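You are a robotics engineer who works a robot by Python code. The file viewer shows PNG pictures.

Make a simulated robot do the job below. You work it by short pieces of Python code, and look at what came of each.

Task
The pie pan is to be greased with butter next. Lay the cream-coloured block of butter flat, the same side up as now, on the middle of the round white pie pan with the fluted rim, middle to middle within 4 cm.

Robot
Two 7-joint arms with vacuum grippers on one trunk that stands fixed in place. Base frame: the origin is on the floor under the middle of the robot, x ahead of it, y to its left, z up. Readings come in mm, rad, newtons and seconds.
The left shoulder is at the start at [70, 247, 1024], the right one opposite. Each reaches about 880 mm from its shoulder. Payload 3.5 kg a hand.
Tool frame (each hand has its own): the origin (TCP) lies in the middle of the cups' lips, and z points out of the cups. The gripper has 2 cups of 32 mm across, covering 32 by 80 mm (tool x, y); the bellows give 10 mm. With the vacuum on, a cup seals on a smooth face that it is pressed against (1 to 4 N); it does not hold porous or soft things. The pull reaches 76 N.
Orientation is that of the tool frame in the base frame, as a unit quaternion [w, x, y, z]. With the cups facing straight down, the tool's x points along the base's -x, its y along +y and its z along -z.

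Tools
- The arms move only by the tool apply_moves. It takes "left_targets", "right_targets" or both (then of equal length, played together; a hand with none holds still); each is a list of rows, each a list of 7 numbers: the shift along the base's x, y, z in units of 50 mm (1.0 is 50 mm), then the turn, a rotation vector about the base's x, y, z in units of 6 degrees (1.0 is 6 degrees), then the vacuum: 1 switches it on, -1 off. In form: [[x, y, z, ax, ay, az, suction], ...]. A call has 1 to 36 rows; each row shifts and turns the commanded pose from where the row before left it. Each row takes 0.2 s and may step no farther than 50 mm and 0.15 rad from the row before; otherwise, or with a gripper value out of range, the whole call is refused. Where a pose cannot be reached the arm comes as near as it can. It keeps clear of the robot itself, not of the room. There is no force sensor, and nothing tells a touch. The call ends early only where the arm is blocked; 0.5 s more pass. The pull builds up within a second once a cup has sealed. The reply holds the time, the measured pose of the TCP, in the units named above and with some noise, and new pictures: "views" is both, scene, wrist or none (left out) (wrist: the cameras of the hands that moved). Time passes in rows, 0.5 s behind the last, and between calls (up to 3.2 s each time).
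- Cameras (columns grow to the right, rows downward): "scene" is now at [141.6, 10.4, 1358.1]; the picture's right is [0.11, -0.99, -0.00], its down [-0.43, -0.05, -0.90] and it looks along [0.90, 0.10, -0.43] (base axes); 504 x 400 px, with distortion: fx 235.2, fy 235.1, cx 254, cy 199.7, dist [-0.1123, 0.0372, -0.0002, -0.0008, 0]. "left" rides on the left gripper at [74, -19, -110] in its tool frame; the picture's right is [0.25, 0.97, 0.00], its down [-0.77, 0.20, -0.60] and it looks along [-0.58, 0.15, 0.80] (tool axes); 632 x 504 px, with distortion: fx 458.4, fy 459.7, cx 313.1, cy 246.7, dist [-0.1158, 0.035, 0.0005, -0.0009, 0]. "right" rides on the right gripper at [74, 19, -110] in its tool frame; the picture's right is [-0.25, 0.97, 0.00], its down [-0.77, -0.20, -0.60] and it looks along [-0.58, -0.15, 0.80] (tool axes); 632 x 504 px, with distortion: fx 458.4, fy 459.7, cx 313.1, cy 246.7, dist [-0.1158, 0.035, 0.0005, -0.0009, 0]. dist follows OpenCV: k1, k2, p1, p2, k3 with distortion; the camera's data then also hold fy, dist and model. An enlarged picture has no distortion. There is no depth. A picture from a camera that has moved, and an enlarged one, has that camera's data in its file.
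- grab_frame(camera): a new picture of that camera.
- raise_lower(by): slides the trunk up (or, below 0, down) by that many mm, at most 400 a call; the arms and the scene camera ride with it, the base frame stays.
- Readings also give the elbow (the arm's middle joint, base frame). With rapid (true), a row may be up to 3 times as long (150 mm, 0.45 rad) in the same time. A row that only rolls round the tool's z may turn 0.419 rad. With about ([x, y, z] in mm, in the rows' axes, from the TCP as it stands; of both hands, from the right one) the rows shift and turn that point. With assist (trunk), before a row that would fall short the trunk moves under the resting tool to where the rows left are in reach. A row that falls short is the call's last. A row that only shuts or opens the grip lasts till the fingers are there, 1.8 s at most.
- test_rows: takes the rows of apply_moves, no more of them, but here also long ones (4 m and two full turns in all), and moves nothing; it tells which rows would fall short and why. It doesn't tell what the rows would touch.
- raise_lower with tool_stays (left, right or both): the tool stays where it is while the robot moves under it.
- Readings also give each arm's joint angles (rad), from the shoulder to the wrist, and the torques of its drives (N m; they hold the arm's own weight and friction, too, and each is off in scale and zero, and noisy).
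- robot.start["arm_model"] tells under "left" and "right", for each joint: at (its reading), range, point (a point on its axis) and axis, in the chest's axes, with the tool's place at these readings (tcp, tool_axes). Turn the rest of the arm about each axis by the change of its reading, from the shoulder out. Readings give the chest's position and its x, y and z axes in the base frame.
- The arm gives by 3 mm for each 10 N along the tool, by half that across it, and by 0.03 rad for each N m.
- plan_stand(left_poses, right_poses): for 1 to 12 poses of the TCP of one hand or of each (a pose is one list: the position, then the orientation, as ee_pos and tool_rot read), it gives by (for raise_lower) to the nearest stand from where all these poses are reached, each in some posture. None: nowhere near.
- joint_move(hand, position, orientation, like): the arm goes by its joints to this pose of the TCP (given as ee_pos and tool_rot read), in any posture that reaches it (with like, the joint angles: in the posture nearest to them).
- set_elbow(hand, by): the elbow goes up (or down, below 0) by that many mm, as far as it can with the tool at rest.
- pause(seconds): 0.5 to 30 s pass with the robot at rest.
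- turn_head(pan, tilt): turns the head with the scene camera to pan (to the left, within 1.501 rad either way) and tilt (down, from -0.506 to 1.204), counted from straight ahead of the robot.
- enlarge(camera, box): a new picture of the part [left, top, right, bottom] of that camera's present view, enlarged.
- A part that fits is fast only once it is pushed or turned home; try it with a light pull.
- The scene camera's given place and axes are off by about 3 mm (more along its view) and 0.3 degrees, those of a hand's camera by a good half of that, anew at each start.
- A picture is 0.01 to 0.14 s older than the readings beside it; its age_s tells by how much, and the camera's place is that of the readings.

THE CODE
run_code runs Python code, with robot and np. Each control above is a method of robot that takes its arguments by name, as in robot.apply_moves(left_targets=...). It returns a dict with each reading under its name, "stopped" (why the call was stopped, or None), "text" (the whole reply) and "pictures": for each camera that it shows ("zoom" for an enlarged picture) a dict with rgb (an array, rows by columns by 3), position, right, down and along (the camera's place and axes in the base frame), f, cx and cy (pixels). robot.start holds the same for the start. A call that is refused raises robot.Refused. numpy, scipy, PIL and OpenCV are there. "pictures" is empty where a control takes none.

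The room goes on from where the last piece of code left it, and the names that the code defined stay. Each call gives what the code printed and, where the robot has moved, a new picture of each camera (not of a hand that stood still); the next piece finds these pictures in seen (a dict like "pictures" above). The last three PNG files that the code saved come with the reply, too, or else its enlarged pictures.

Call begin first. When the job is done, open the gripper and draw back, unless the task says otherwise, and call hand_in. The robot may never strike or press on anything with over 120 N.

Request:
begin()

```text
The code runs in /workdir/runs/start0.
time_s: 0.0
left_ee_pos: [633.6, 112.5, 1172.7]
left_tool_rot: [0.0, 0.0, 1.0, 0.0]
left_joint angles: [2.447, -0.166, 0.171, 0.684, 0.091, -1.747, 0.147]
left_joint torques: [17.36, 4.16, 0.58, -8.36, -0.01, -0.08, 0.03]
left_elbow: [319.0, 186.0, 1276.2]
right_ee_pos: [546.0, -290.5, 1146.9]
right_tool_rot: [0.0, 0.001, 1.0, 0.0]
right_joint angles: [2.751, 0.066, 0.15, 1.288, 0.894, -1.419, -0.773]
right_joint torques: [17.78, 0.02, 0.79, -7.54, 0.1, -0.14, 0.02]
right_elbow: [232.4, -265.9, 1341.8]
trunk travel left (down, up): [-519.0, 321.0]
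chest position: [-0.1, 1.2, 1024.1]
chest axes: [[1.0, -0.0002, -0.0002], [0.0002, 1.0, 0.0001], [0.0002, -0.0001, 1.0]]
head pan, tilt: [0.115, 0.443]
at 0 s; pictures: scene, right, left
```

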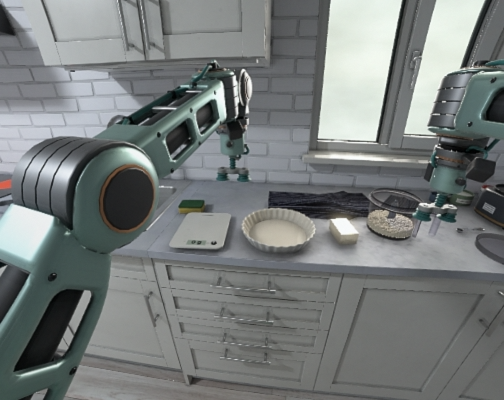

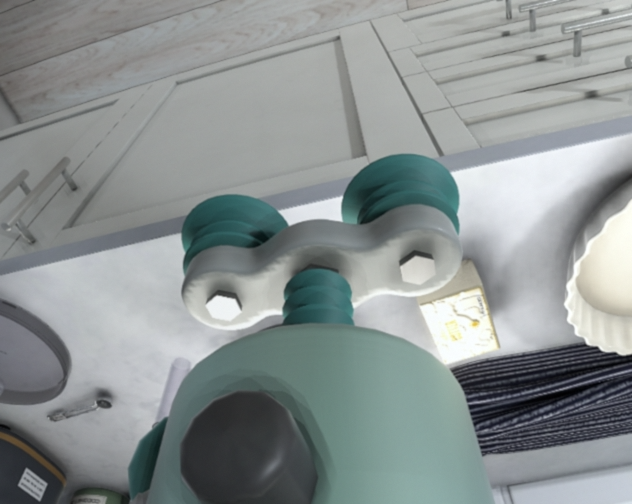

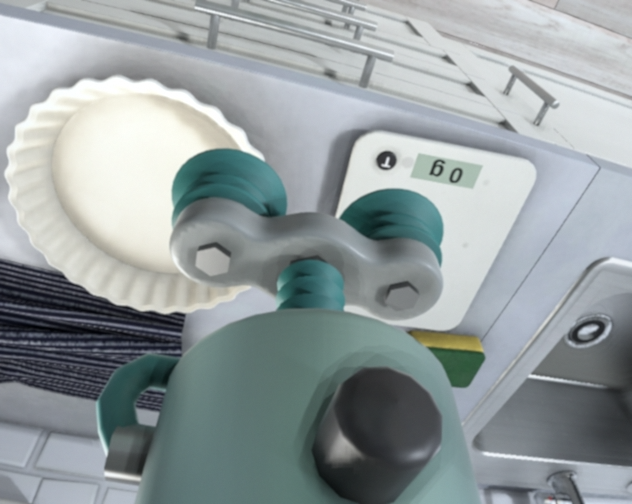

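```python
print(robot.start.keys())
for k,v in robot.start['pictures'].items():
    print(k,{a:b for a,b in v.items() if a!='rgb'})
r=robot.enlarge(camera='scene',box=[230,170,430,290])
r=robot.enlarge(camera='scene',box=[315,205,375,255])
r=robot.enlarge(camera='right',box=[390,240,540,380])
print(r['text'])
print({a:b for a,b in r['pictures']['zoom'].items() if a!='rgb'})
```

```text
dict_keys(['stopped', 'text', 'time_s', 'left_ee_pos', 'left_tool_rot', 'left_joint angles', 'left_joint torques', 'left_elbow', 'right_ee_pos', 'right_tool_rot', 'right_joint angles', 'right_joint torques', 'right_elbow', 'trunk travel left (down, up)', 'chest position', 'chest axes', 'head pan, tilt', 'pictures', 'arm_model'])
scene {'position': array([ 141.6,   10.4, 1358.1]), 'right': array([ 1.142e-01, -9.935e-01, -1.000e-04]), 'down': array([-0.4262, -0.0489, -0.9033]), 'along': array([ 0.8974,  0.1032, -0.429 ]), 'f': 235.2, 'cx': 254.0, 'cy': 199.7, 'fy': 235.1, 'dist': array([-0.1123,  0.0372, -0.0002, -0.0008,  0.    ]), 'model': 'radial', 'age_s': 0.028}
right {'position': array([ 472.3, -271. , 1257.2]), 'right': array([2.535e-01, 9.673e-01, 3.000e-04]), 'down': array([ 0.771 , -0.2022,  0.604 ]), 'along': array([ 0.5843, -0.1529, -0.7971]), 'f': 458.4, 'cx': 313.1, 'cy': 246.7, 'fy': 459.7, 'dist': array([-0.1158,  0.035 ,  0.0005, -0.0009,  0.    ]), 'model': 'radial', 'age_s': 0.031}
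left {'position': array([ 560.6,   93.5, 1282.7]), 'right': array([-2.512e-01,  9.679e-01,  6.000e-04]), 'down': array([0.7715, 0.1999, 0.604 ]), 'along': array([ 0.5844,  0.1522, -0.797 ]), 'f': 458.4, 'cx': 313.1, 'cy': 246.7, 'fy': 459.7, 'dist': array([-0.1158,  0.035 ,  0.0005, -0.0009,  0.    ]), 'model': 'radial', 'age_s': 0.018}
3.48 times; it has an f, cx and cy of its own
{'position': array([ 472.3, -271. , 1257.2]), 'right': array([2.535e-01, 9.673e-01, 3.000e-04]), 'down': array([ 0.771 , -0.2022,  0.604 ]), 'along': array([ 0.5843, -0.1529, -0.7971]), 'f': 1594.8, 'cx': -228.5, 'cy': 24.2, 'age_s': 0.031}
at 0 s; pictures: 002_zoom.png, 003_zoom.png, 004_zoom.png
```

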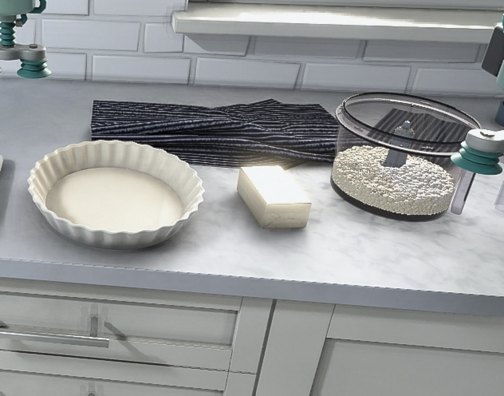

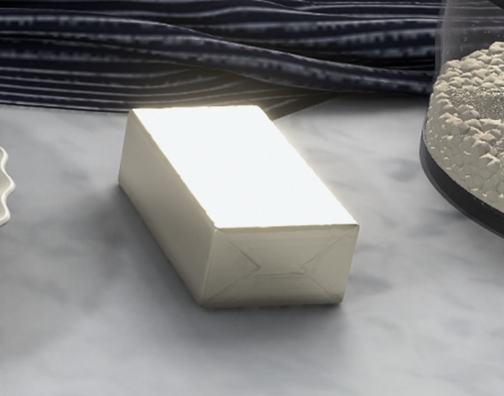

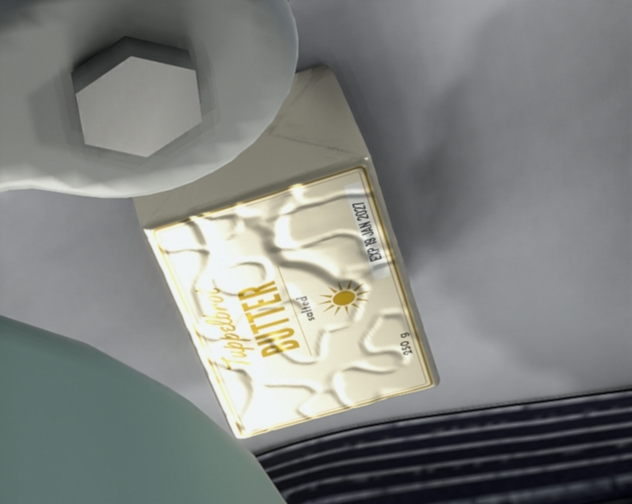

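```python
import cv2
from PIL import Image
def ray(p,u,v):
    if 'dist' in p and p['dist'] is not None:
        K=np.array([[p['f'],0,p['cx']],[0,p.get('fy',p['f']),p['cy']],[0,0,1]])
        x,y=cv2.undistortPoints(np.array([[[u,v]]],float),K,np.array(p['dist'])).ravel()
    else:
        x,y=(u-p['cx'])/p['f'],(v-p['cy'])/p['f']
    d=x*np.array(p['right'])+y*np.array(p['down'])+np.array(p['along'])
    return np.array(p['position'],float),d/np.linalg.norm(d)
def tri(*rs):
    A=np.zeros((3,3));b=np.zeros(3)
    for o,d in rs:
        M=np.eye(3)-np.outer(d,d);A+=M;b+=M@o
    x=np.linalg.solve(A,b)
    return x,[np.linalg.norm((np.eye(3)-np.outer(d,d))@(x-o)) for o,d in rs]
def onz(p,u,v,z):
    o,d=ray(p,u,v);return o+d*(z-o[2])/d[2]
def proj(p,X):
    d=np.array(X,float)-p['position'];c=np.array([d@p['right'],d@p['down'],d@p['along']])
    x,y=c[0]/c[2],c[1]/c[2]
    if 'dist' in p:
        k1,k2,p1,p2,k3=p['dist'];r2=x*x+y*y;s=1+k1*r2+k2*r2*r2
        x,y=x*s+2*p1*x*y+p2*(r2+2*x*x),y*s+p1*(r2+2*y*y)+2*p2*x*y
    return np.array([p['cx']+p['f']*x,p['cy']+p.get('fy',p['f'])*y])
zr=r['pictures']['zoom']
zs=robot.enlarge(camera='scene',box=[315,205,375,255])['pictures']['zoom']
np.set_printoptions(precision=1,suppress=True)
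C=[]
for a,b in [((131,109),(438,384)),((256,105),(238,438)),((359,225),(146,230)),((215,229),(369,159))]:
    x,e=tri(ray(zs,*a),ray(zr,*b));print(x,e);C.append(x)
C=np.array(C);print(C.mean(0))
print(tri(ray(zs,201,306),ray(zr,328,67)))
zp=robot.enlarge(camera='scene',box=[235,195,325,265])['pictures']['zoom']
zl=robot.enlarge(camera='left',box=[0,60,320,330])['pictures']['zoom']
```

```text
[ 875.1 -175.4  947.8] [np.float64(1.2265419109366398), np.float64(1.2265419109364515)]
[ 887.8 -233.7  946.2] [np.float64(0.9821292343226579), np.float64(0.9821292343225784)]
[ 790.9 -251.   947. ] [np.float64(1.573662099106225), np.float64(1.573662099106157)]
[ 780.  -191.8  947.4] [np.float64(1.1561696544918412), np.float64(1.1561696544917195)]
[ 833.5 -213.   947.1]
(array([ 779.8, -191.9,  909.4]), [np.float64(1.2185045493844335), np.float64(1.2185045493846824)])
at 0 s; pictures: 005_zoom.png, 006_zoom.png, 007_zoom.png
```

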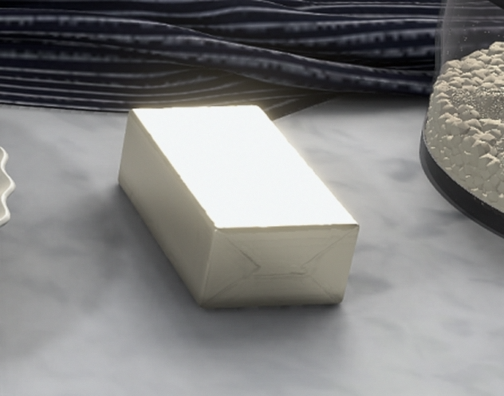

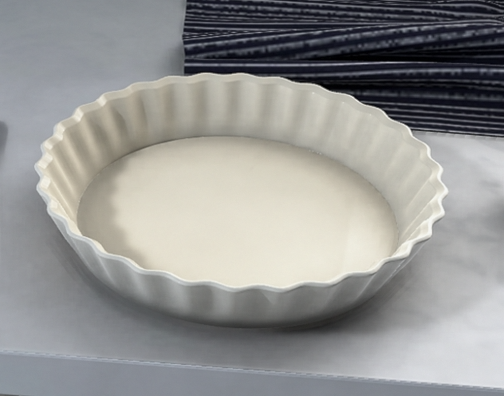

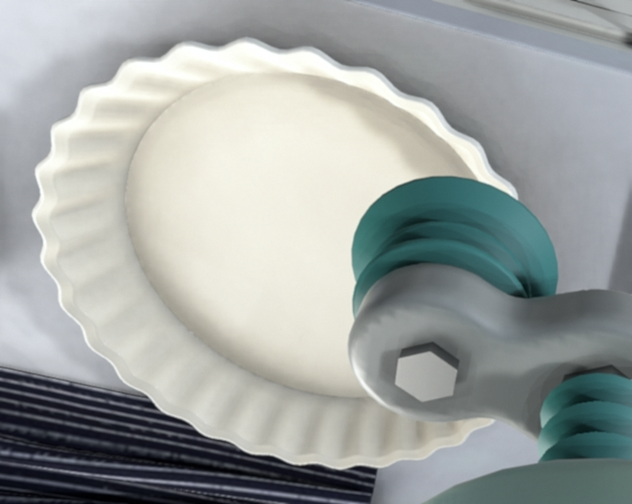

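```python
from scipy.optimize import least_squares
def fit(sets,x0):
    def res(q):
        o=[]
        for p,pts in sets:
            for u,v in pts:
                X=onz(p,u,v,q[2]);o.append(np.hypot(X[0]-q[0],X[1]-q[1])-q[3])
        return o
    s=least_squares(res,x0);return s.x,np.round(s.fun,1)
rim_s=[(38,165),(55,125),(104,95),(165,77),(243,74),(315,85),(380,108),(427,148),(445,190),(432,232),(380,267),(280,289),(185,281),(110,256),(56,216)]
rim_l=[(35,205),(52,130),(110,73),(190,42),(290,48),(380,72),(450,120),(505,175),(60,300),(120,378),(205,436),(300,464),(400,461),(470,432)]
print(fit([(zp,rim_s),(zl,rim_l)],[800,0,950,120]))
fl_s=[(78,210),(100,171),(150,145),(220,136),(300,147),(360,176),(394,215)]
fl_l=[(126,200),(145,130),(200,86),(280,72),(140,265),(190,335),(260,381),(340,397)]
print(fit([(zp,fl_s),(zl,fl_l)],[800,0,915,100]))
print(robot.start['arm_model']['right'])
```

```text
(array([803.3,   6.5, 955.4, 119. ]), array([ 0.4,  2.1,  0.2,  1. , -0.6, -1. ,  0.6, -1.6, -0.6,  0.9,  0.1,
        0.7, -0. ,  0. ,  0.3, -0.1,  0.6, -0.3,  0.2, -1.6,  0.5, -0.8,
        0.2, -0. ,  0.8,  1.8,  0.5, -1.3, -2.8]))
(array([806.6,   6.8, 917.2,  97.6]), array([-1. ,  0.7,  1.2, -0.3, -1. , -2.2, -1.5,  0.3,  1.2,  0.5, -0.7,
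        0.6,  1.6,  2.2, -1.6]))
{'at': [2.75116, 0.06667, 0.15045, 1.28735, 0.89326, -1.4193, -0.77266], 'range': [[-1.15192, 2.96706], [-0.40143, 2.56563], [-2.56563, 2.56563], [0.03491, 2.51327], [-1.46608, 1.46608], [-2.00713, 2.00713], [-3.00197, 3.00197]], 'point': [[69.8, -174.1, 0.1], [69.8, -246.6, 0.1], [110.5, -253.8, 99.0], [234.0, -265.8, 318.3], [490.2, -237.0, 324.9], [545.2, -290.7, 313.2], [545.2, -290.7, 258.2]], 'axis': [[0.0, -1.0, 0.0001], [0.9248, 0.0, -0.3805], [0.3796, -0.0665, 0.9227], [-0.1136, 0.9865, 0.1178], [-0.1078, 0.1057, -0.9885], [-0.6983, -0.7158, -0.0004], [0.0003, 0.0002, -1.0]], 'slides': [False, False, False, False, False, False, False], 'tcp': [545.3, -290.6, 123.2], 'tool_axes': [[-1.0, 0.0004, -0.0003], [0.0004, 1.0, 0.0002], [0.0003, 0.0002, -1.0]]}
at 0 s; pictures: none, as the robot has not moved
```

```python
from scipy.spatial.transform import Rotation as R
def q_of(Rm):
    x,y,z,w=Rm.as_quat();return [w,x,y,z]
def R_of(q): return R.from_quat([q[1],q[2],q[3],q[0]])
DOWN=R_of([0,0,1,0])
def ori(yaw): return R.from_euler('z',yaw,degrees=True)*DOWN
for yaw in (-80,100,10):
    for P in ([833,-213,947],[804,6,955],[780,-5,955]):
        try:
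            r=robot.plan_stand(right_poses=[P+q_of(ori(yaw))]);print(yaw,P,r['text'])
        except Exception as e: print(e)
r=robot.test_rows(right_targets=[[(833-546)/50,(-213+290.5)/50,0,0,0,-80/6,-1],[0,0,-4,0,0,0,-1]]);print(r['text'])
```

```text
-80 [833, -213, 947] by: None
-80 [804, 6, 955] by: None
-80 [780, -5, 955] by: None
100 [833, -213, 947] by: None
100 [804, 6, 955] by: None
100 [780, -5, 955] by: None
10 [833, -213, 947] by: None
10 [804, 6, 955] by: None
10 [780, -5, 955] by: None
right hand would fall short: row 1, 2 (row 1: the arm is stretched; short by 147.0 mm and 0.698 rad; no clear posture reaches the last pose from here; with assist the robot looks for a place from which the rows are in reach)
at 0 s; pictures: scene
```

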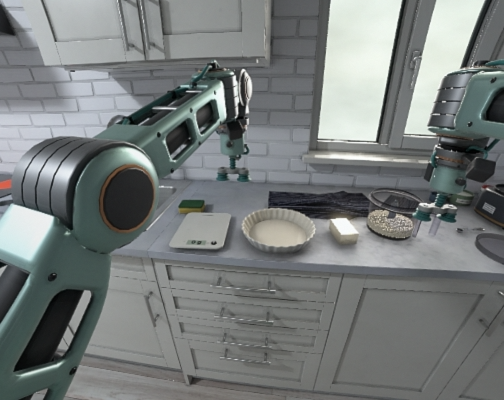

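```python
SH=np.array([69.8,-245.4])
def pose_r(az,dist,z,tilt,yaw):
    u=np.array([np.cos(np.radians(az)),np.sin(np.radians(az)),0])
    P=np.r_[SH,z]+u*dist
    Rm=R.from_rotvec(np.cross([0,0,-1],u)*np.radians(tilt))*ori(yaw)
    return P,Rm
for yaw in (-80,100):
  for tilt in (0,5,10,15):
    lo,hi=600,800;t=None
    for i in range(7):
        m=(lo+hi)/2;P,Rm=pose_r(2.5,m,945,tilt,yaw)
        r=robot.plan_stand(right_poses=[list(P)+q_of(Rm)])
        if r.get('by') is None: hi=m
        else: lo=m;t=r['text']
    print(yaw,tilt,lo,t)
print(r.keys())
```

```text
-80 0 657.8125 by: 100.0
-80 5 675.0 by: 100.0
-80 10 690.625 by: 100.0
-80 15 707.8125 by: 100.0
100 0 657.8125 by: 100.0
100 5 675.0 by: 100.0
100 10 690.625 by: 100.0
100 15 707.8125 by: 100.0
dict_keys(['stopped', 'text', 'by', 'pictures'])
at 0 s; pictures: scene
```

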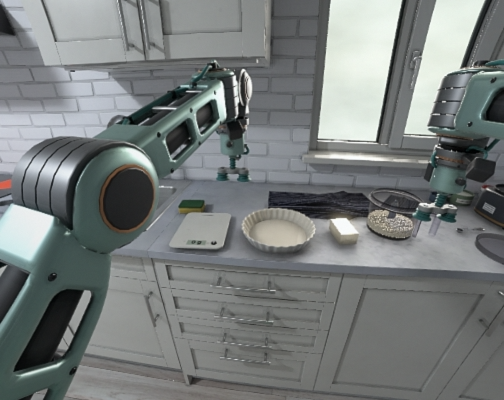

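```python
from scipy.optimize import minimize
def fk(hand,q,pts=False):
    m=robot.start['arm_model'][hand]
    Rm=np.eye(3);t=np.zeros(3);PP=[]
    for i in range(7):
        a=np.array(m['axis'][i]);a=a/np.linalg.norm(a);p=np.array(m['point'][i])
        PP.append(Rm@p+t)
        Ri=R.from_rotvec(a*(q[i]-m['at'][i])).as_matrix()
        t=Rm@(p-Ri@p)+t;Rm=Rm@Ri
    o=(Rm@np.array(m['tcp'])+t,Rm@np.array(m['tool_axes']).T)
    return o+(np.array(PP),) if pts else o
m=robot.start['arm_model']['right']
np.set_printoptions(precision=3,suppress=True)
for s in range(4):
    q0=np.array(m['at'])+np.random.randn(7)*0.3*(s>0)
    f=lambda q:-np.linalg.norm(fk('right',q,True)[2][5]-np.array([69.8,-246.6,0]))
    o=minimize(f,q0,bounds=m['range']);print(o.fun,o.x)
print(robot.start['arm_model']['left'])
r=robot.enlarge(camera='scene',box=[200,20,504,280])
r=robot.enlarge(camera='scene',box=[350,170,460,260])
```

```text
-693.9066093355563 [ 2.967 -0.087 -1.627  0.18  -0.001 -1.419 -0.773]
-693.8968583325553 [ 2.967  0.036  0.481  0.18  -0.    -1.58  -0.888]
-693.9066093331223 [ 2.967 -0.087 -1.626  0.18  -0.001 -1.49  -0.67 ]
-693.9066093261627 [ 2.967 -0.087 -1.625  0.18  -0.001 -1.505 -0.335]
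{'at': [2.44643, -0.16563, 0.17052, 0.68382, 0.09163, -1.74725, 0.14643], 'range': [[-1.15192, 2.96706], [-0.40143, 2.56563], [-2.56563, 2.56563], [0.03491, 2.51327], [-1.46608, 1.46608], [-2.00713, 2.00713], [-3.00197, 3.00197]], 'point': [[69.8, 174.3, 0.1], [69.8, 246.8, 0.1], [137.5, 229.1, 81.3], [318.4, 182.7, 250.4], [558.0, 123.6, 325.7], [633.6, 112.5, 339.4], [633.6, 112.5, 284.4]], 'axis': [[0.0, -1.0, 0.0001], [-0.768, 0.0, 0.6404], [-0.6317, 0.1649, -0.7575], [0.2345, 0.972, 0.016], [-0.1736, 0.0256, 0.9845], [-0.146, -0.9893, 0.0], [0.0001, 0.0, 1.0]], 'slides': [False, False, False, False, False, False, False], 'tcp': [633.6, 112.5, 149.4], 'tool_axes': [[-1.0, 0.0002, 0.0001], [0.0002, 1.0, 0.0], [-0.0001, 0.0, -1.0]]}
at 0 s; pictures: 076_zoom.png, 077_zoom.png
```

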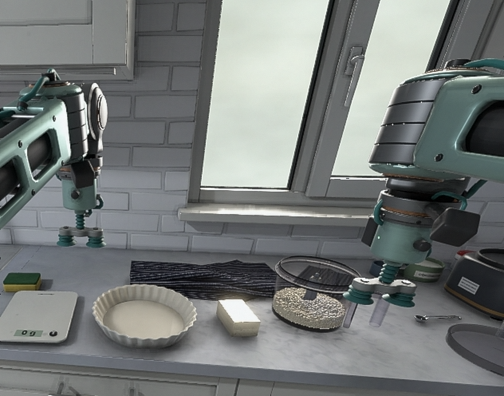

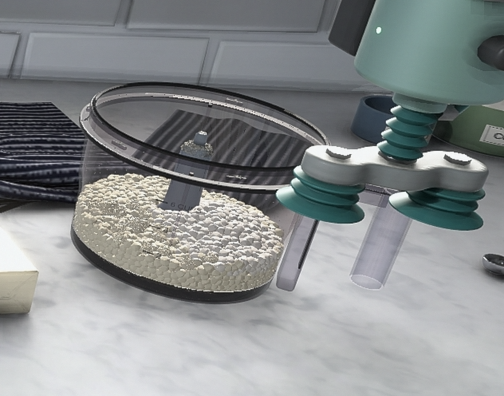

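```python
st=robot.raise_lower(by=105);print(st['text'])
def cur(hand,s=None):
    s=s or st
    return np.array(s[hand+'_ee_pos']),R_of(s[hand+'_tool_rot'])
def row(P0,R0,P1,R1,vac):
    return list((np.array(P1)-P0)/50)+list(np.degrees((R1*R0.inv()).as_rotvec())/6)+[vac]
P0,R0=cur('right')
for tilt in (0,8):
  for d in (660,675,690,705,720):
    Pa,Ra=pose_r(2.5,600,1020,tilt,-80)
    P,Rm=pose_r(2.5,d,945,tilt,-80)
    r=robot.test_rows(right_targets=[row(P0,R0,Pa,Ra,-1),row(Pa,Ra,P,Rm,-1)]);print(tilt,d,r['text'])
```

```text
time_s: 1.8
left_ee_pos: [633.3, 112.0, 1277.0]
left_tool_rot: [0.0, 0.0, 1.0, 0.0]
left_joint angles: [2.447, -0.166, 0.171, 0.684, 0.094, -1.747, 0.143]
left_joint torques: [17.05, 3.74, 0.33, -8.58, -0.08, -0.13, 0.05]
left_elbow: [319.0, 181.2, 1379.3]
right_ee_pos: [545.6, -292.3, 1250.7]
right_tool_rot: [0.0, 0.001, 1.0, 0.0]
right_joint angles: [2.752, 0.066, 0.147, 1.29, 0.88, -1.421, -0.761]
right_joint torques: [18.36, -0.55, 0.99, -7.7, 0.08, -0.25, 0.03]
right_elbow: [233.6, -264.4, 1447.3]
trunk travel left (down, up): [-624.0, 216.0]
chest position: [0.0, -0.5, 1128.0]
chest axes: [[1.0, 0.0, -0.0004], [0.0, 1.0, 0.0002], [0.0004, -0.0002, 1.0]]
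head pan, tilt: [0.115, 0.443]
0 660 every row is in reach
0 675 every row is in reach
0 690 every row is in reach
0 705 right hand would fall short: row 2 (row 2: the arm is stretched; short by 12.0 mm and 0.0 rad; no clear posture reaches the last pose from here; it does with the tool turned by [0.087, -0.524, 0.0] rad about the base axes; with assist the robot looks for a place from which the rows are in reach)
0 720 right hand would fall short: row 2 (row 2: the arm is stretched; short by 31.0 mm and 0.0 rad; no clear posture reaches the last pose from here; it does with the tool turned by [0.087, -0.524, 0.0] rad about the base axes; with assist the robot looks for a place from which the rows are in reach)
8 660 every row is in reach
8 675 every row is in reach
8 690 every row is in reach
8 705 every row is in reach
8 720 every row is in reach
at 2 s; pictures: scene, right, left
```

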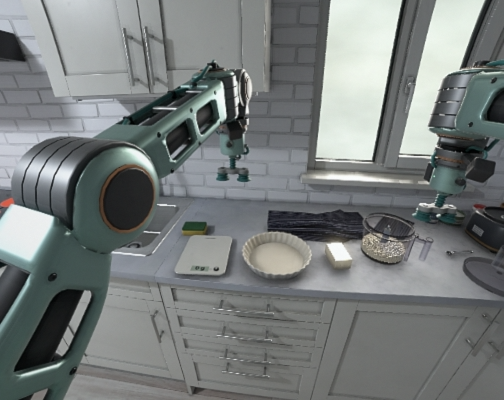

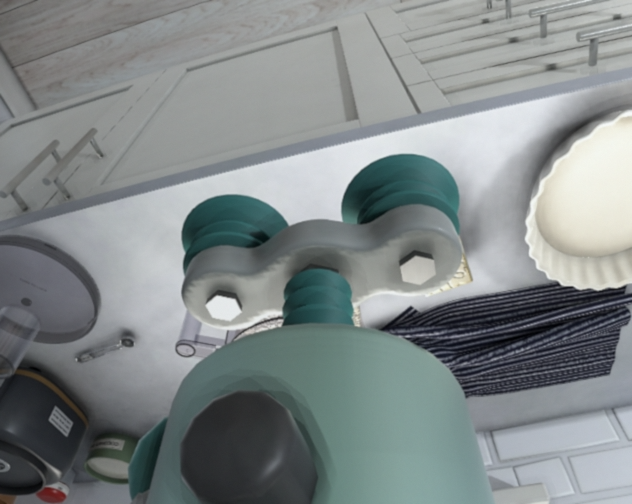

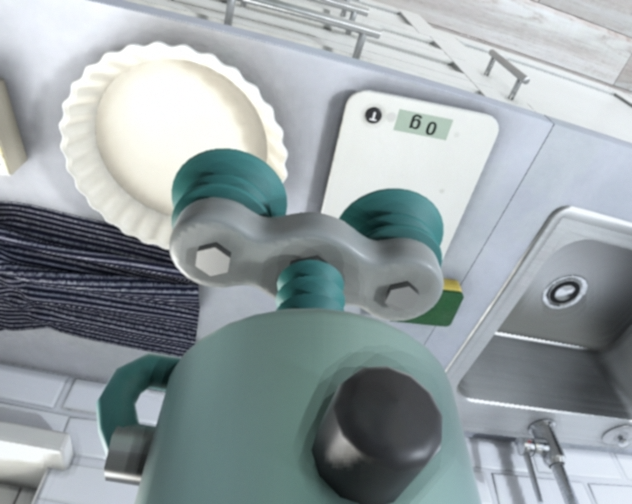

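```python
def rows_to(P0,R0,P1,R1,vac,step=30,astep=0.1):
    n=int(max(1,np.ceil(np.linalg.norm(np.array(P1)-P0)/step),np.ceil((R1*R0.inv()).magnitude()/astep)))
    rw=np.array(row(P0,R0,P1,R1,vac));rw[:6]/=n
    return [list(map(float,rw)) for _ in range(n)]
def go(hand,P1,R1,vac,step=30,astep=0.1,views='none'):
    global st
    P0,R0=cur(hand)
    rows=rows_to(P0,R0,P1,R1,vac,step,astep)
    t=robot.test_rows(**{hand+'_targets':rows})
    if 'every row' not in t['text']:
        print('NOT MOVED',t['text']);return False
    st=robot.apply_moves(**{hand+'_targets':rows},views=views)
    P,Rm=cur(hand)
    print(hand,'at',P,'err',P-P1,'rot err deg',np.degrees((Rm*R1.inv()).as_rotvec()),'stopped',st['stopped'],'\n q',st[hand+'_joint angles'],'elbow',st[hand+'_elbow'],'chest',st['chest position'],'\n tau',st[hand+'_joint torques'])
    return True
np.set_printoptions(precision=1,suppress=True)
go('left',np.array([560,300,1277.]),DOWN,-1)
ax=np.array([np.cos(np.radians(10)),np.sin(np.radians(10)),0])
_,RG=pose_r(2.5,700,945,7.5,-80)
CUP=np.array([806,-217.8,947.])
PG=CUP-RG.apply([0,24,0]);print(PG,RG.as_matrix())
go('right',np.array([690,-235,1070.]),RG,-1)
```

```text
left at [ 561.5  301.3 1277.8] err [1.5 1.3 0.8] rot err deg [0. 0. 0.] stopped None 
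 q [2.766, 0.042, -0.108, 1.232, -0.033, -1.532, -0.084] elbow [229.1, 265.7, 1445.6] chest [0.0, -0.7, 1128.0] 
 tau [12.68, -1.64, 0.53, -8.89, 0.04, -0.11, 0.03]
[ 782.6 -222.   943.9] [[-0.2  1.   0.1]
 [ 1.   0.2  0. ]
 [-0.   0.1 -1. ]]
right at [ 691.  -233.5 1071. ] err [1.  1.5 1. ] rot err deg [-0.   0.2 -0.1] stopped None 
 q [2.176, 0.134, 0.658, 0.902, 1.182, -0.881, 0.548] elbow [377.4, -275.2, 1309.5] chest [-0.4, -0.2, 1128.0] 
 tau [26.67, 1.25, 3.97, -6.53, -0.29, 0.18, 0.04]
at 7 s; pictures: scene, right, left
```

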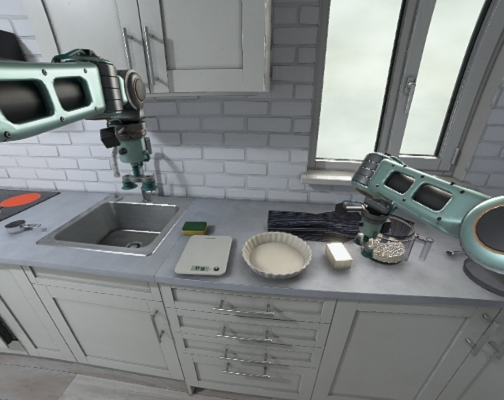

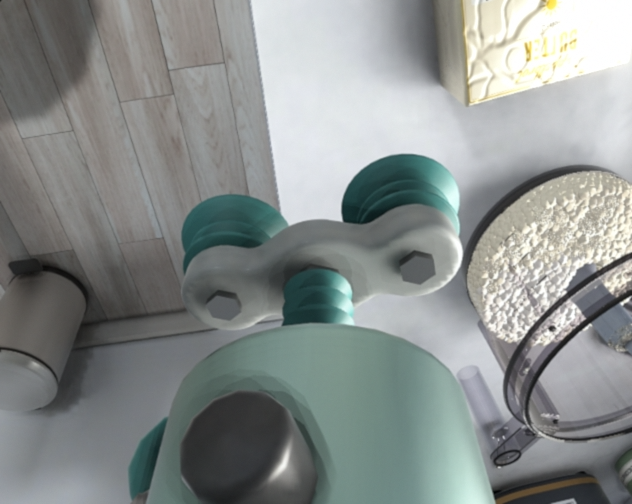

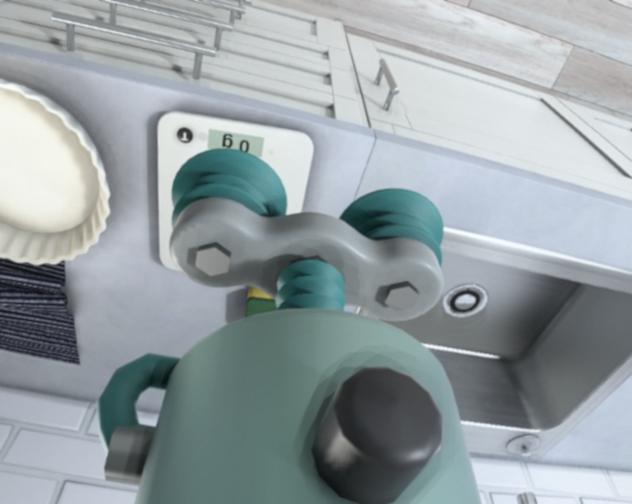

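```python
p1=seen['right']
print(onz(p1,468,105,947))
go('right',PG+[-10,0,45],RG,-1,step=20)
p2=robot.grab_frame(camera='right')['pictures']['right']
def overlay(p,pts,name,sc=2):
    im=cv2.resize(np.ascontiguousarray(p['rgb']),None,fx=sc,fy=sc,interpolation=cv2.INTER_CUBIC)
    for X in pts:
        u,v=proj(p,X);cv2.circle(im,(int((u+.5)*sc),int((v+.5)*sc)),3,(255,0,0),-1)
    Image.fromarray(im).save(name)
overlay(p2,list(C)+[CUP+16*np.array([np.cos(a),np.sin(a),0]) for a in np.arange(0,6.28,.4)],'o.png')
```

```text
[ 791.9 -251.5  947. ]
right at [ 771.3 -221.9  989. ] err [-1.3  0.1  0.1] rot err deg [-0.1 -0.1 -0.1] stopped None 
 q [1.794, -0.08, 0.169, 0.302, 0.653, -1.311, 0.855] elbow [421.8, -212.1, 1176.2] chest [-0.4, -0.1, 1128.0] 
 tau [30.32, 1.75, 0.14, -7.91, -0.04, 0.14, -0.03]
at 9 s; pictures: scene, right, o.png
```

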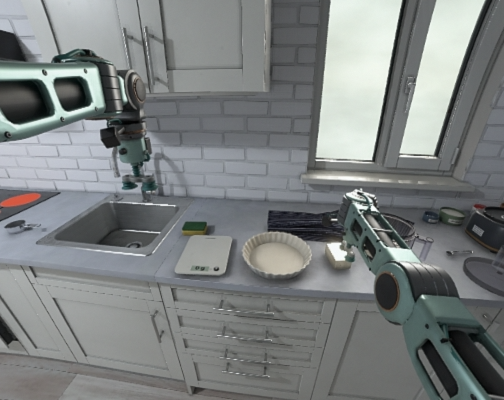

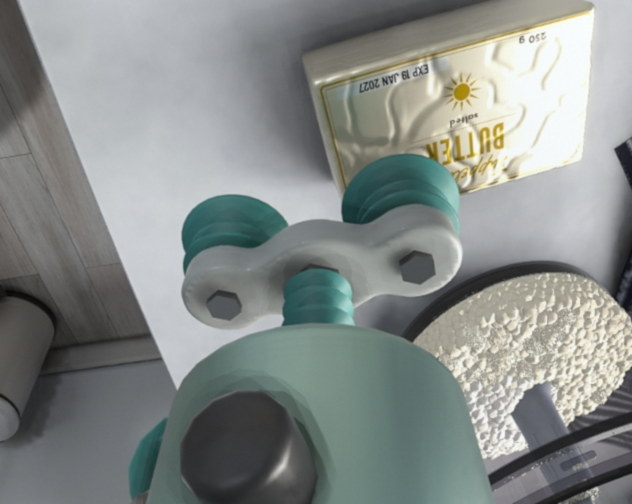

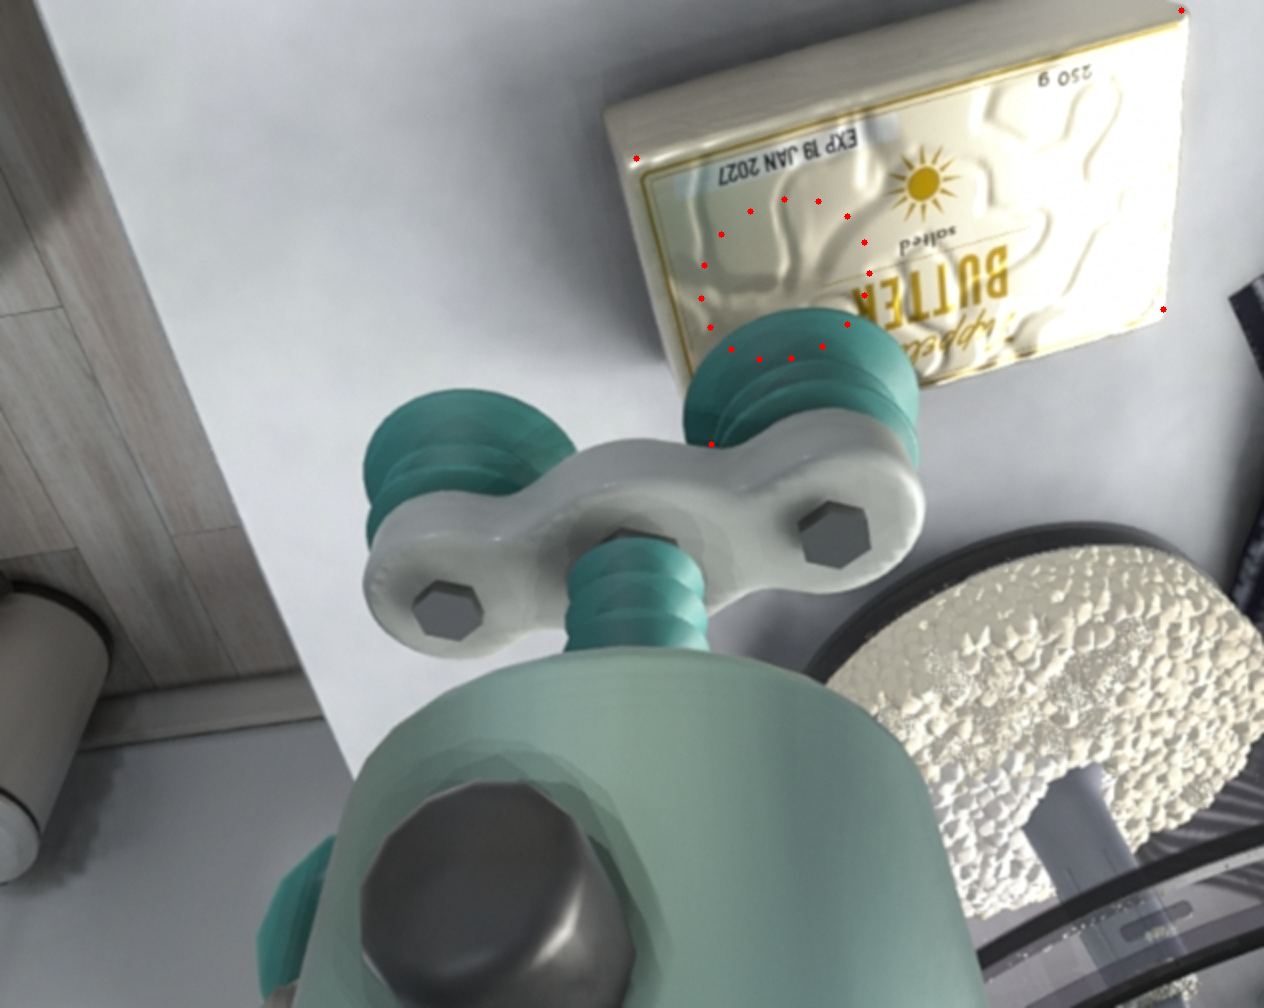

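```python
go('right',PG+[0,0,8],RG,-1,step=10)
r=robot.enlarge(camera='scene',box=[310,225,380,281])
```

```text
right at [ 781.8 -222.5  951.1] err [-0.8 -0.5 -0.8] rot err deg [-0.1 -0.1 -0.1] stopped None 
 q [1.728, -0.065, 0.113, 0.276, 0.412, -1.299, 1.066] elbow [426.4, -217.2, 1150.9] chest [0.8, -0.8, 1124.9] 
 tau [29.28, 1.13, 0.05, -8.37, 0.04, 0.14, -0.03]
at 10 s; pictures: scene, right, 101_zoom.png
```

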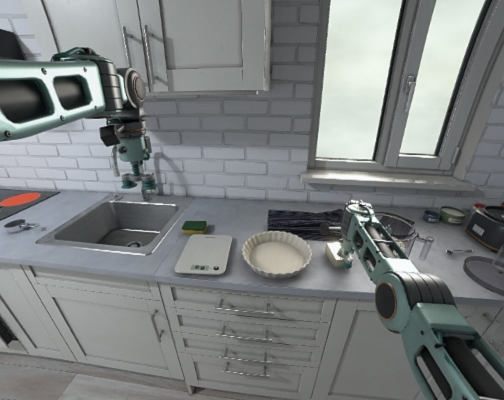

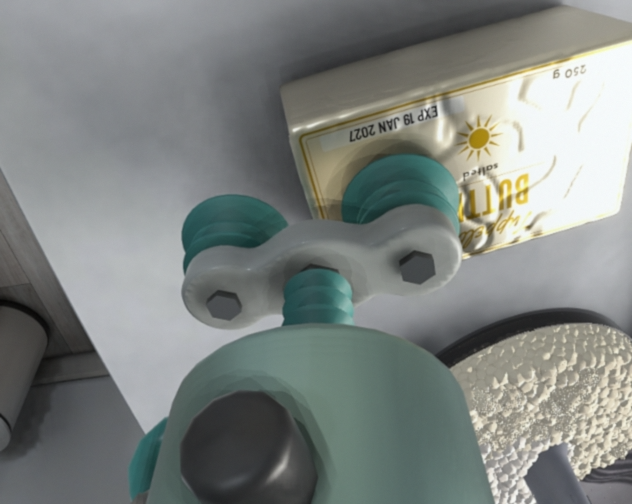

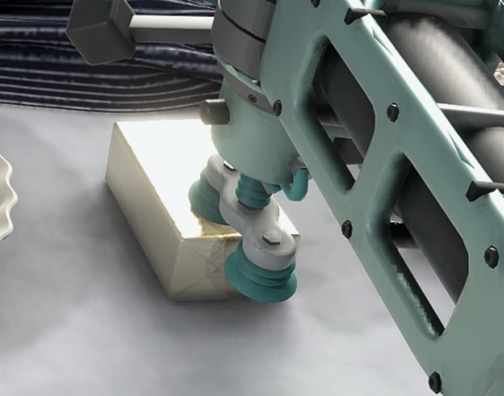

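```python
go('right',PG+[0,0,-4],RG,1,step=3)
st=robot.pause(seconds=1.2);print(st['text'])
r=robot.enlarge(camera='scene',box=[310,225,380,281])
```

```text
right at [ 784.7 -221.4  948.3] err [2.1 0.6 8.4] rot err deg [ 0.4 -1.3  0. ] stopped None 
 q [1.724, -0.054, 0.122, 0.304, 0.354, -1.25, 1.115] elbow [424.6, -221.8, 1155.6] chest [-2.9, 0.2, 1131.2] 
 tau [-10.5, -1.52, 2.02, 8.57, -0.16, -1.68, 0.04]
time_s: 12.6
left_ee_pos: [560.4, 301.5, 1278.6]
left_tool_rot: [0.001, 0.0, 1.0, 0.0]
left_joint angles: [2.766, 0.042, -0.11, 1.241, -0.033, -1.524, -0.084]
left_joint torques: [13.16, -1.37, 0.69, -8.71, -0.04, -0.08, 0.05]
left_elbow: [229.5, 262.5, 1451.8]
right_ee_pos: [785.9, -220.5, 948.9]
right_tool_rot: [0.054, 0.641, 0.764, 0.054]
right_joint angles: [1.723, -0.054, 0.122, 0.304, 0.354, -1.25, 1.115]
right_joint torques: [-9.53, -1.59, 2.14, 7.79, -0.19, -1.46, 0.01]
right_elbow: [426.9, -223.3, 1156.2]
trunk travel left (down, up): [-624.0, 216.0]
chest position: [-2.6, -0.0, 1131.1]
chest axes: [[1.0, 0.0, 0.0019], [0.0, 1.0, 0.0], [-0.0019, 0.0, 1.0]]
head pan, tilt: [0.115, 0.443]
at 13 s; pictures: scene, right, 106_zoom.png
```

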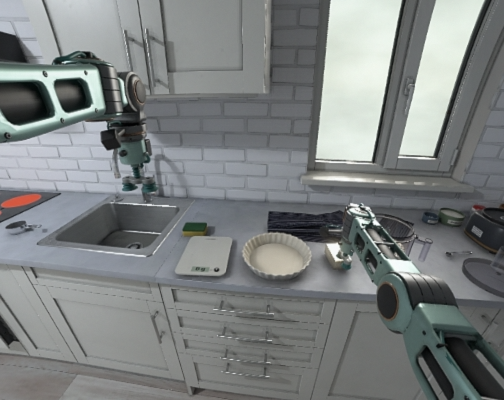

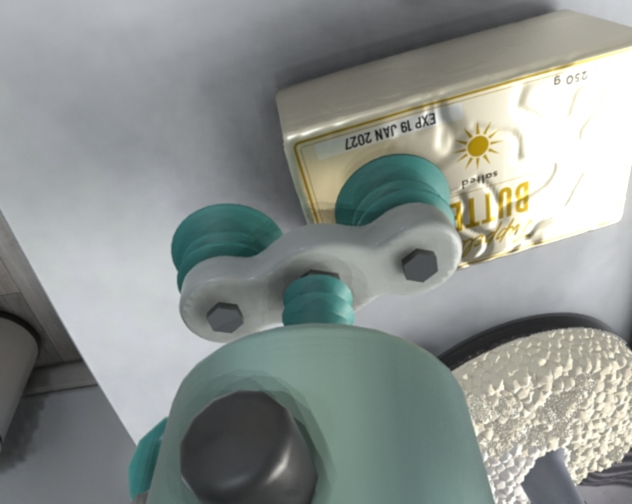

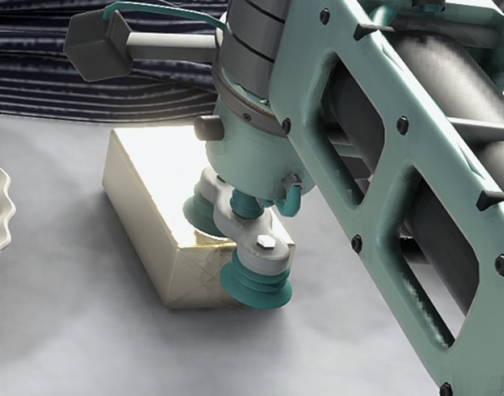

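```python
def rel(hand,d,rot=(0,0,0),vac=1,n=3):
    global st
    rw=[float(x) for x in np.r_[np.array(d)/50/n,np.array(rot)/6/n]]+[vac]
    st=robot.apply_moves(**{hand+'_targets':[rw]*n})
    P,Rm=cur(hand)
    print(hand,'at',P,'z axis',np.round(Rm.apply([0,0,1]),3).tolist(),'stopped',st['stopped'],'\n q',st[hand+'_joint angles'],'chest',st['chest position'],'\n tau',st[hand+'_joint torques'])
rel('right',[0,0,8],n=4)
r=robot.enlarge(camera='scene',box=[310,225,380,281])
```

```text
right at [ 787.  -220.7  948.2] z axis [0.15, 0.015, -0.989] stopped None 
 q [1.73, -0.052, 0.127, 0.314, 0.356, -1.244, 1.103] chest [0.1, 0.1, 1131.3] 
 tau [-0.09, 1.71, 0.45, 4.16, 0.39, -1.38, 0.09]
at 14 s; pictures: scene, 109_zoom.png
```

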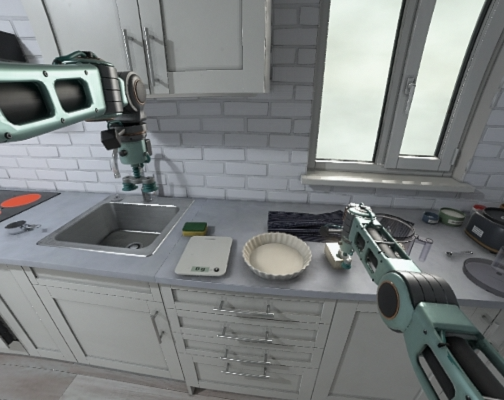

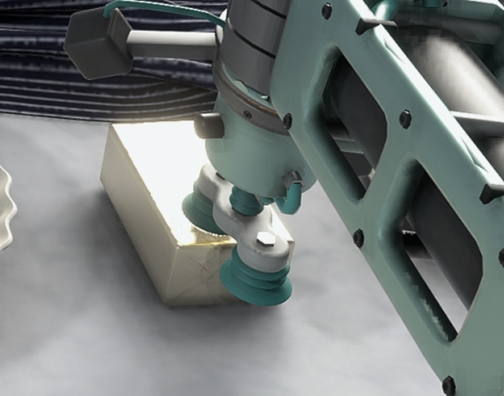

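```python
for i in range(3):
    rel('right',[0,0,5],n=2)
    if st['right_joint torques'][0]>26: break
r=robot.enlarge(camera='scene',box=[310,225,380,281])
```

```text
right at [ 786.5 -220.5  951.6] z axis [0.152, 0.014, -0.988] stopped None 
 q [1.744, -0.052, 0.131, 0.328, 0.367, -1.241, 1.094] chest [0.3, 0.0, 1131.3] 
 tau [1.93, 1.46, 0.37, 2.77, 0.36, -1.57, 0.01]
right at [ 786.9 -220.6  959.7] z axis [0.133, 0.006, -0.991] stopped None 
 q [1.695, -0.056, 0.058, 0.209, 0.234, -1.346, 1.222] chest [0.3, 0.2, 1131.3] 
 tau [2.42, 1.03, 0.39, 4.06, 0.47, -1.38, -0.13]
right at [ 787.6 -220.5  962.7] z axis [0.135, 0.009, -0.991] stopped None 
 q [1.717, -0.051, 0.065, 0.271, 0.216, -1.304, 1.237] chest [0.5, 0.8, 1140.5] 
 tau [0.67, 1.77, 0.35, 4.77, 0.89, -1.08, -0.1]
at 17 s; pictures: scene, right, 114_zoom.png
```

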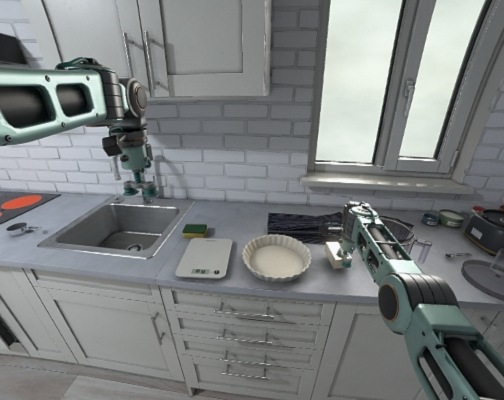

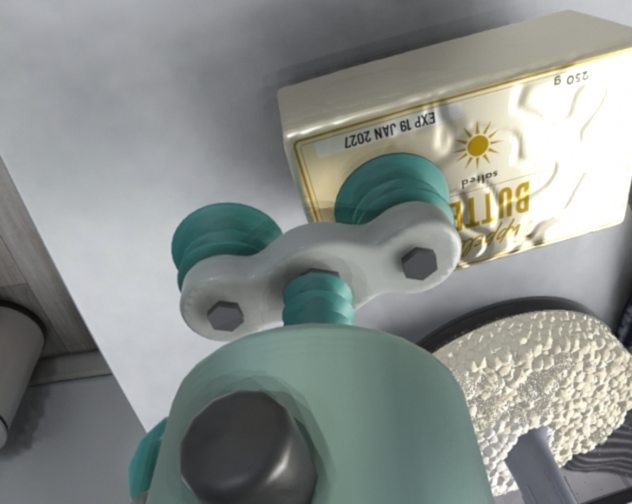

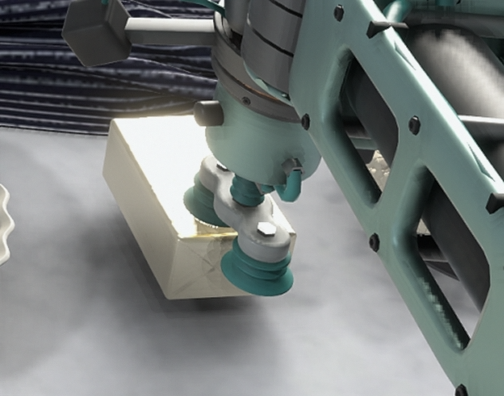

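```python
rel('right',[-8,0,20],n=4)
rel('right',[-14,0,50],n=6)
z1=robot.enlarge(camera='scene',box=[305,205,385,269])['pictures']['zoom']
print(st['text'])
```

```text
right at [ 778.2 -220.6  983.7] z axis [0.131, 0.01, -0.991] stopped None 
 q [1.841, -0.044, 0.122, 0.466, 0.319, -1.227, 1.154] chest [0.8, 0.7, 1140.4] 
 tau [0.81, 0.65, -0.04, 2.94, 0.2, -1.62, 0.12]
right at [ 762.9 -220.2 1033. ] z axis [0.132, 0.009, -0.991] stopped None 
 q [2.011, -0.035, 0.098, 0.644, 0.223, -1.223, 1.246] chest [-0.2, -0.2, 1135.6] 
 tau [0.6, 1.71, 0.49, 3.77, 0.42, -1.59, 0.03]
time_s: 20.3
left_ee_pos: [562.7, 301.0, 1276.6]
left_tool_rot: [0.0, 0.0, 1.0, 0.0]
left_joint angles: [2.766, 0.04, -0.106, 1.253, -0.021, -1.511, -0.094]
left_joint torques: [13.3, -1.44, 0.67, -8.75, -0.02, -0.04, 0.03]
left_elbow: [228.6, 265.8, 1458.5]
right_ee_pos: [762.9, -220.2, 1033.0]
right_tool_rot: [0.048, 0.64, 0.765, 0.046]
right_joint angles: [2.011, -0.035, 0.098, 0.644, 0.223, -1.223, 1.246]
right_joint torques: [0.6, 1.71, 0.49, 3.77, 0.42, -1.59, 0.03]
right_elbow: [406.5, -230.5, 1261.6]
right joints allow a turn about the tool's z of: [2.269, -5.061]
trunk travel left (down, up): [-631.0, 209.0]
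chest position: [-0.2, -0.2, 1135.6]
chest axes: [[1.0, 0.0, -0.0004], [0.0, 1.0, 0.0], [0.0004, 0.0, 1.0]]
head pan, tilt: [0.115, 0.443]
at 20 s; pictures: scene, right, 118_zoom.png
```

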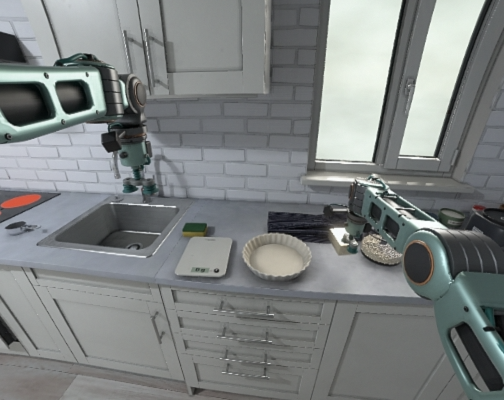

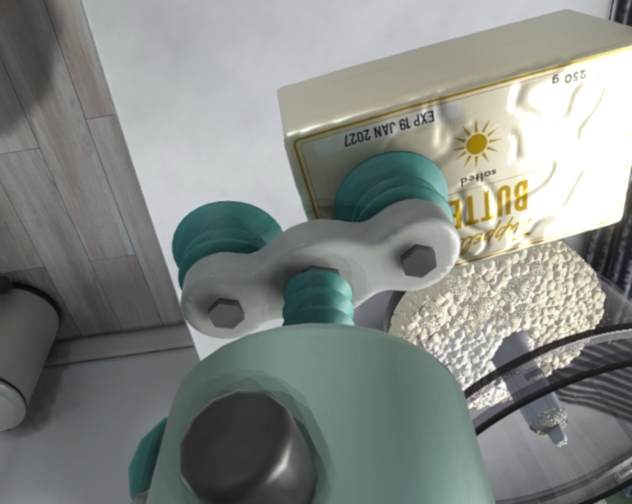

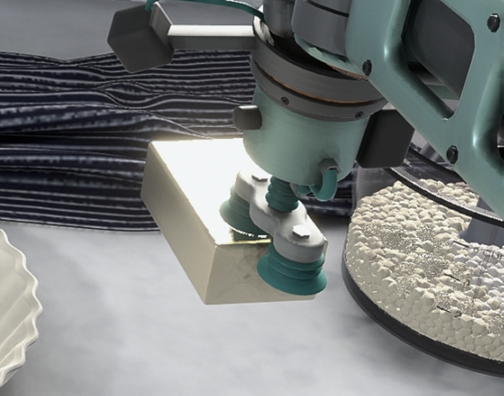

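```python
w=seen['right']
L,W,H=97.5,60.3,38
def corner(sx,sy,sz): return np.array([sx*L/2,sy*W/2,sz*H/2])
obs=[(w,corner(-1,1,1),(288,135)),(w,corner(-1,1,-1),(278,90)),(w,corner(1,1,-1),(570,10)),(w,corner(1,-1,1),(624,222)),
(z1,corner(1,1,1),(151,141)),(z1,corner(1,1,-1),(141,197)),(z1,corner(-1,1,1),(216,246)),(z1,corner(-1,1,-1),(205,304))]
def fitbox(obs,x0):
    f=lambda q:np.concatenate([(proj(p,q[:3]+R.from_rotvec(q[3:]).apply(c))-uv)/p['f']*np.linalg.norm(q[:3]-p['position']) for p,c,uv in obs])
    s=least_squares(f,x0);return s.x[:3],R.from_rotvec(s.x[3:]),s.fun
BP,BR,e=fitbox(obs,[815,-210,1010,0,0,.17]);print(BP,BR.as_euler('ZYX',degrees=True),e)
P,Rm=cur('right')
Bt=Rm.inv().apply(BP-P);BRt=Rm.inv()*BR;print(Bt)
PAN=np.array([804.5,6.6,916.5])
az=np.degrees(np.arctan2(*(PAN[:2]-SH)[::-1]));print(az,np.linalg.norm(PAN[:2]-SH))
for tilt in (7.5,9,10,11):
    u=np.array([np.cos(np.radians(az)),np.sin(np.radians(az)),0])
    RP=R.from_rotvec(np.cross([0,0,-1],u)*np.radians(tilt-7.5))*R.from_euler('z',az-10,degrees=True)*RG
    for short in (0,5,10,15):
        PP=PAN+[0,0,19]-u*short-RP.apply(Bt)
        Pa=PP-u*20+[0,0,70]
        t=robot.test_rows(right_targets=[row(P,Rm,Pa,RP,1),row(Pa,RP,PP,RP,1)])
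        wr=PP-RP.apply([0,0,190])
        print(tilt,short,PP,round(np.linalg.norm(wr[:2]-SH),1),(RP*BRt).as_euler('ZYX',degrees=True),t['text'][:90])
```

```text
[ 812.8 -211.6 1013.1] [10.6 -1.9 -1.7] [-0.3 -1.   1.3  0.3 -1.9  0.4 -1.6 -1.  -1.  -0.5  0.3 -2.4  0.4  0.1
  0.8 -0.7]
[-0.  47.6 26.4]
18.931821714976657 776.7162223103107
7.5 0 [756.5  -9.4 955.5] 701.5 [19.4 -1.7 -1.8] right hand would fall short: row 2 (row 2: the arm is stretched; short by 22.0 mm and 0.0 
7.5 5 [751.8 -11.  955.5] 696.5 [19.4 -1.7 -1.8] every row is in reach
7.5 10 [747.  -12.6 955.5] 691.5 [19.4 -1.7 -1.8] every row is in reach
7.5 15 [742.3 -14.3 955.5] 686.5 [19.4 -1.7 -1.8] every row is in reach
9 0 [756.   -9.6 954.2] 696.1 [19.4 -3.2 -1.8] every row is in reach
9 5 [751.3 -11.2 954.2] 691.1 [19.4 -3.2 -1.8] every row is in reach
9 10 [746.6 -12.8 954.2] 686.1 [19.4 -3.2 -1.8] every row is in reach
9 15 [741.8 -14.4 954.2] 681.1 [19.4 -3.2 -1.8] every row is in reach
10 0 [755.7  -9.7 953.3] 692.5 [19.4 -4.2 -1.9] every row is in reach
10 5 [751.  -11.3 953.3] 687.5 [19.4 -4.2 -1.9] every row is in reach
10 10 [746.3 -12.9 953.3] 682.5 [19.4 -4.2 -1.9] every row is in reach
10 15 [741.5 -14.5 953.3] 677.5 [19.4 -4.2 -1.9] every row is in reach
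11 0 [755.4  -9.8 952.4] 689.0 [19.4 -5.2 -1.9] every row is in reach
11 5 [750.7 -11.4 952.4] 684.0 [19.4 -5.2 -1.9] every row is in reach
11 10 [746.  -13.  952.4] 679.0 [19.4 -5.2 -1.9] every row is in reach
11 15 [741.2 -14.6 952.4] 674.0 [19.4 -5.2 -1.9] every row is in reach
at 20 s; pictures: scene
```

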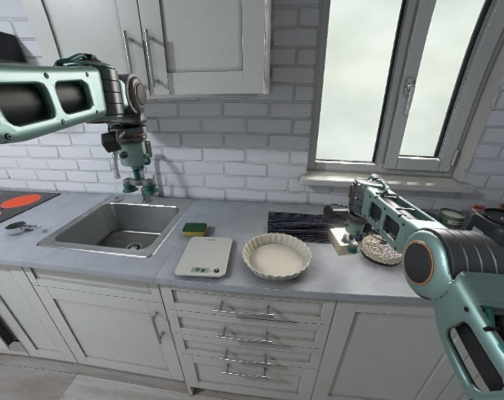

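```python
tilt=8.5
RP=R.from_rotvec(np.cross([0,0,-1],u)*np.radians(tilt-7.5))*R.from_euler('z',az-10,degrees=True)*RG
PP=PAN+[0,0,19]-u*10-RP.apply(Bt);print(PP)
go('right',PP-u*12+[0,0,72],RP,1,step=12)
z2=robot.enlarge(camera='scene',box=[230,195,340,283])['pictures']['zoom']
```

```text
[746.7 -12.7 954.6]
right at [ 733.7  -17.  1025.7] err [-1.7 -0.4 -0.9] rot err deg [-0.1  0.   0.1] stopped None 
 q [1.99, -0.318, 0.175, 0.581, 0.171, -1.234, 1.429] elbow [391.4, -128.9, 1245.4] chest [0.3, 0.2, 1136.4] 
 tau [0.77, 1.25, 0.31, 3.05, 0.23, -1.67, 0.04]
at 26 s; pictures: scene, right, 139_zoom.png
```

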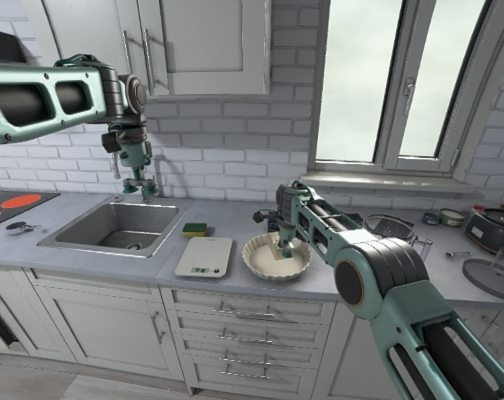

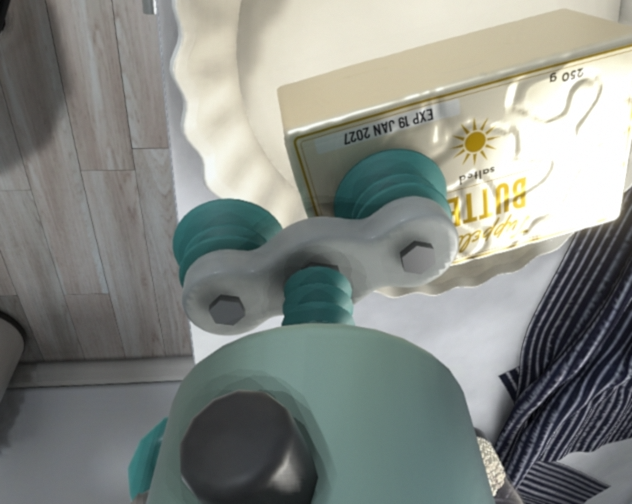

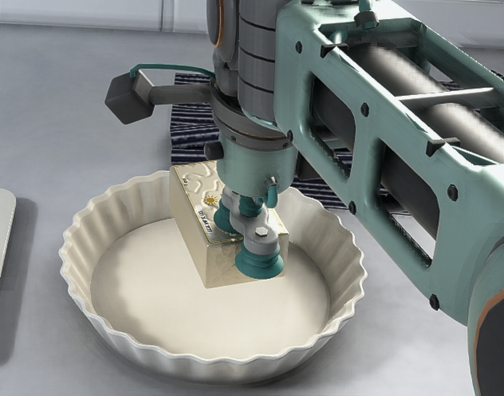

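```python
go('right',PP+[0,0,12],RP,1,step=8)
z2=robot.enlarge(camera='scene',box=[238,222,318,286])['pictures']['zoom']
P,Rm=cur('right');print(P+Rm.apply(Bt))
```

```text
right at [745.3 -14.  966.4] err [-1.4 -1.3 -0.2] rot err deg [-0.2  0.1  0.1] stopped None 
 q [1.833, -0.335, 0.096, 0.44, 0.089, -1.232, 1.497] elbow [401.0, -125.1, 1185.1] chest [-0.2, 0.6, 1129.5] 
 tau [1.76, 1.47, 0.42, 3.73, 0.08, -1.7, 0.05]
[793.6   2.1 947.1]
at 29 s; pictures: scene, right, 143_zoom.png
```

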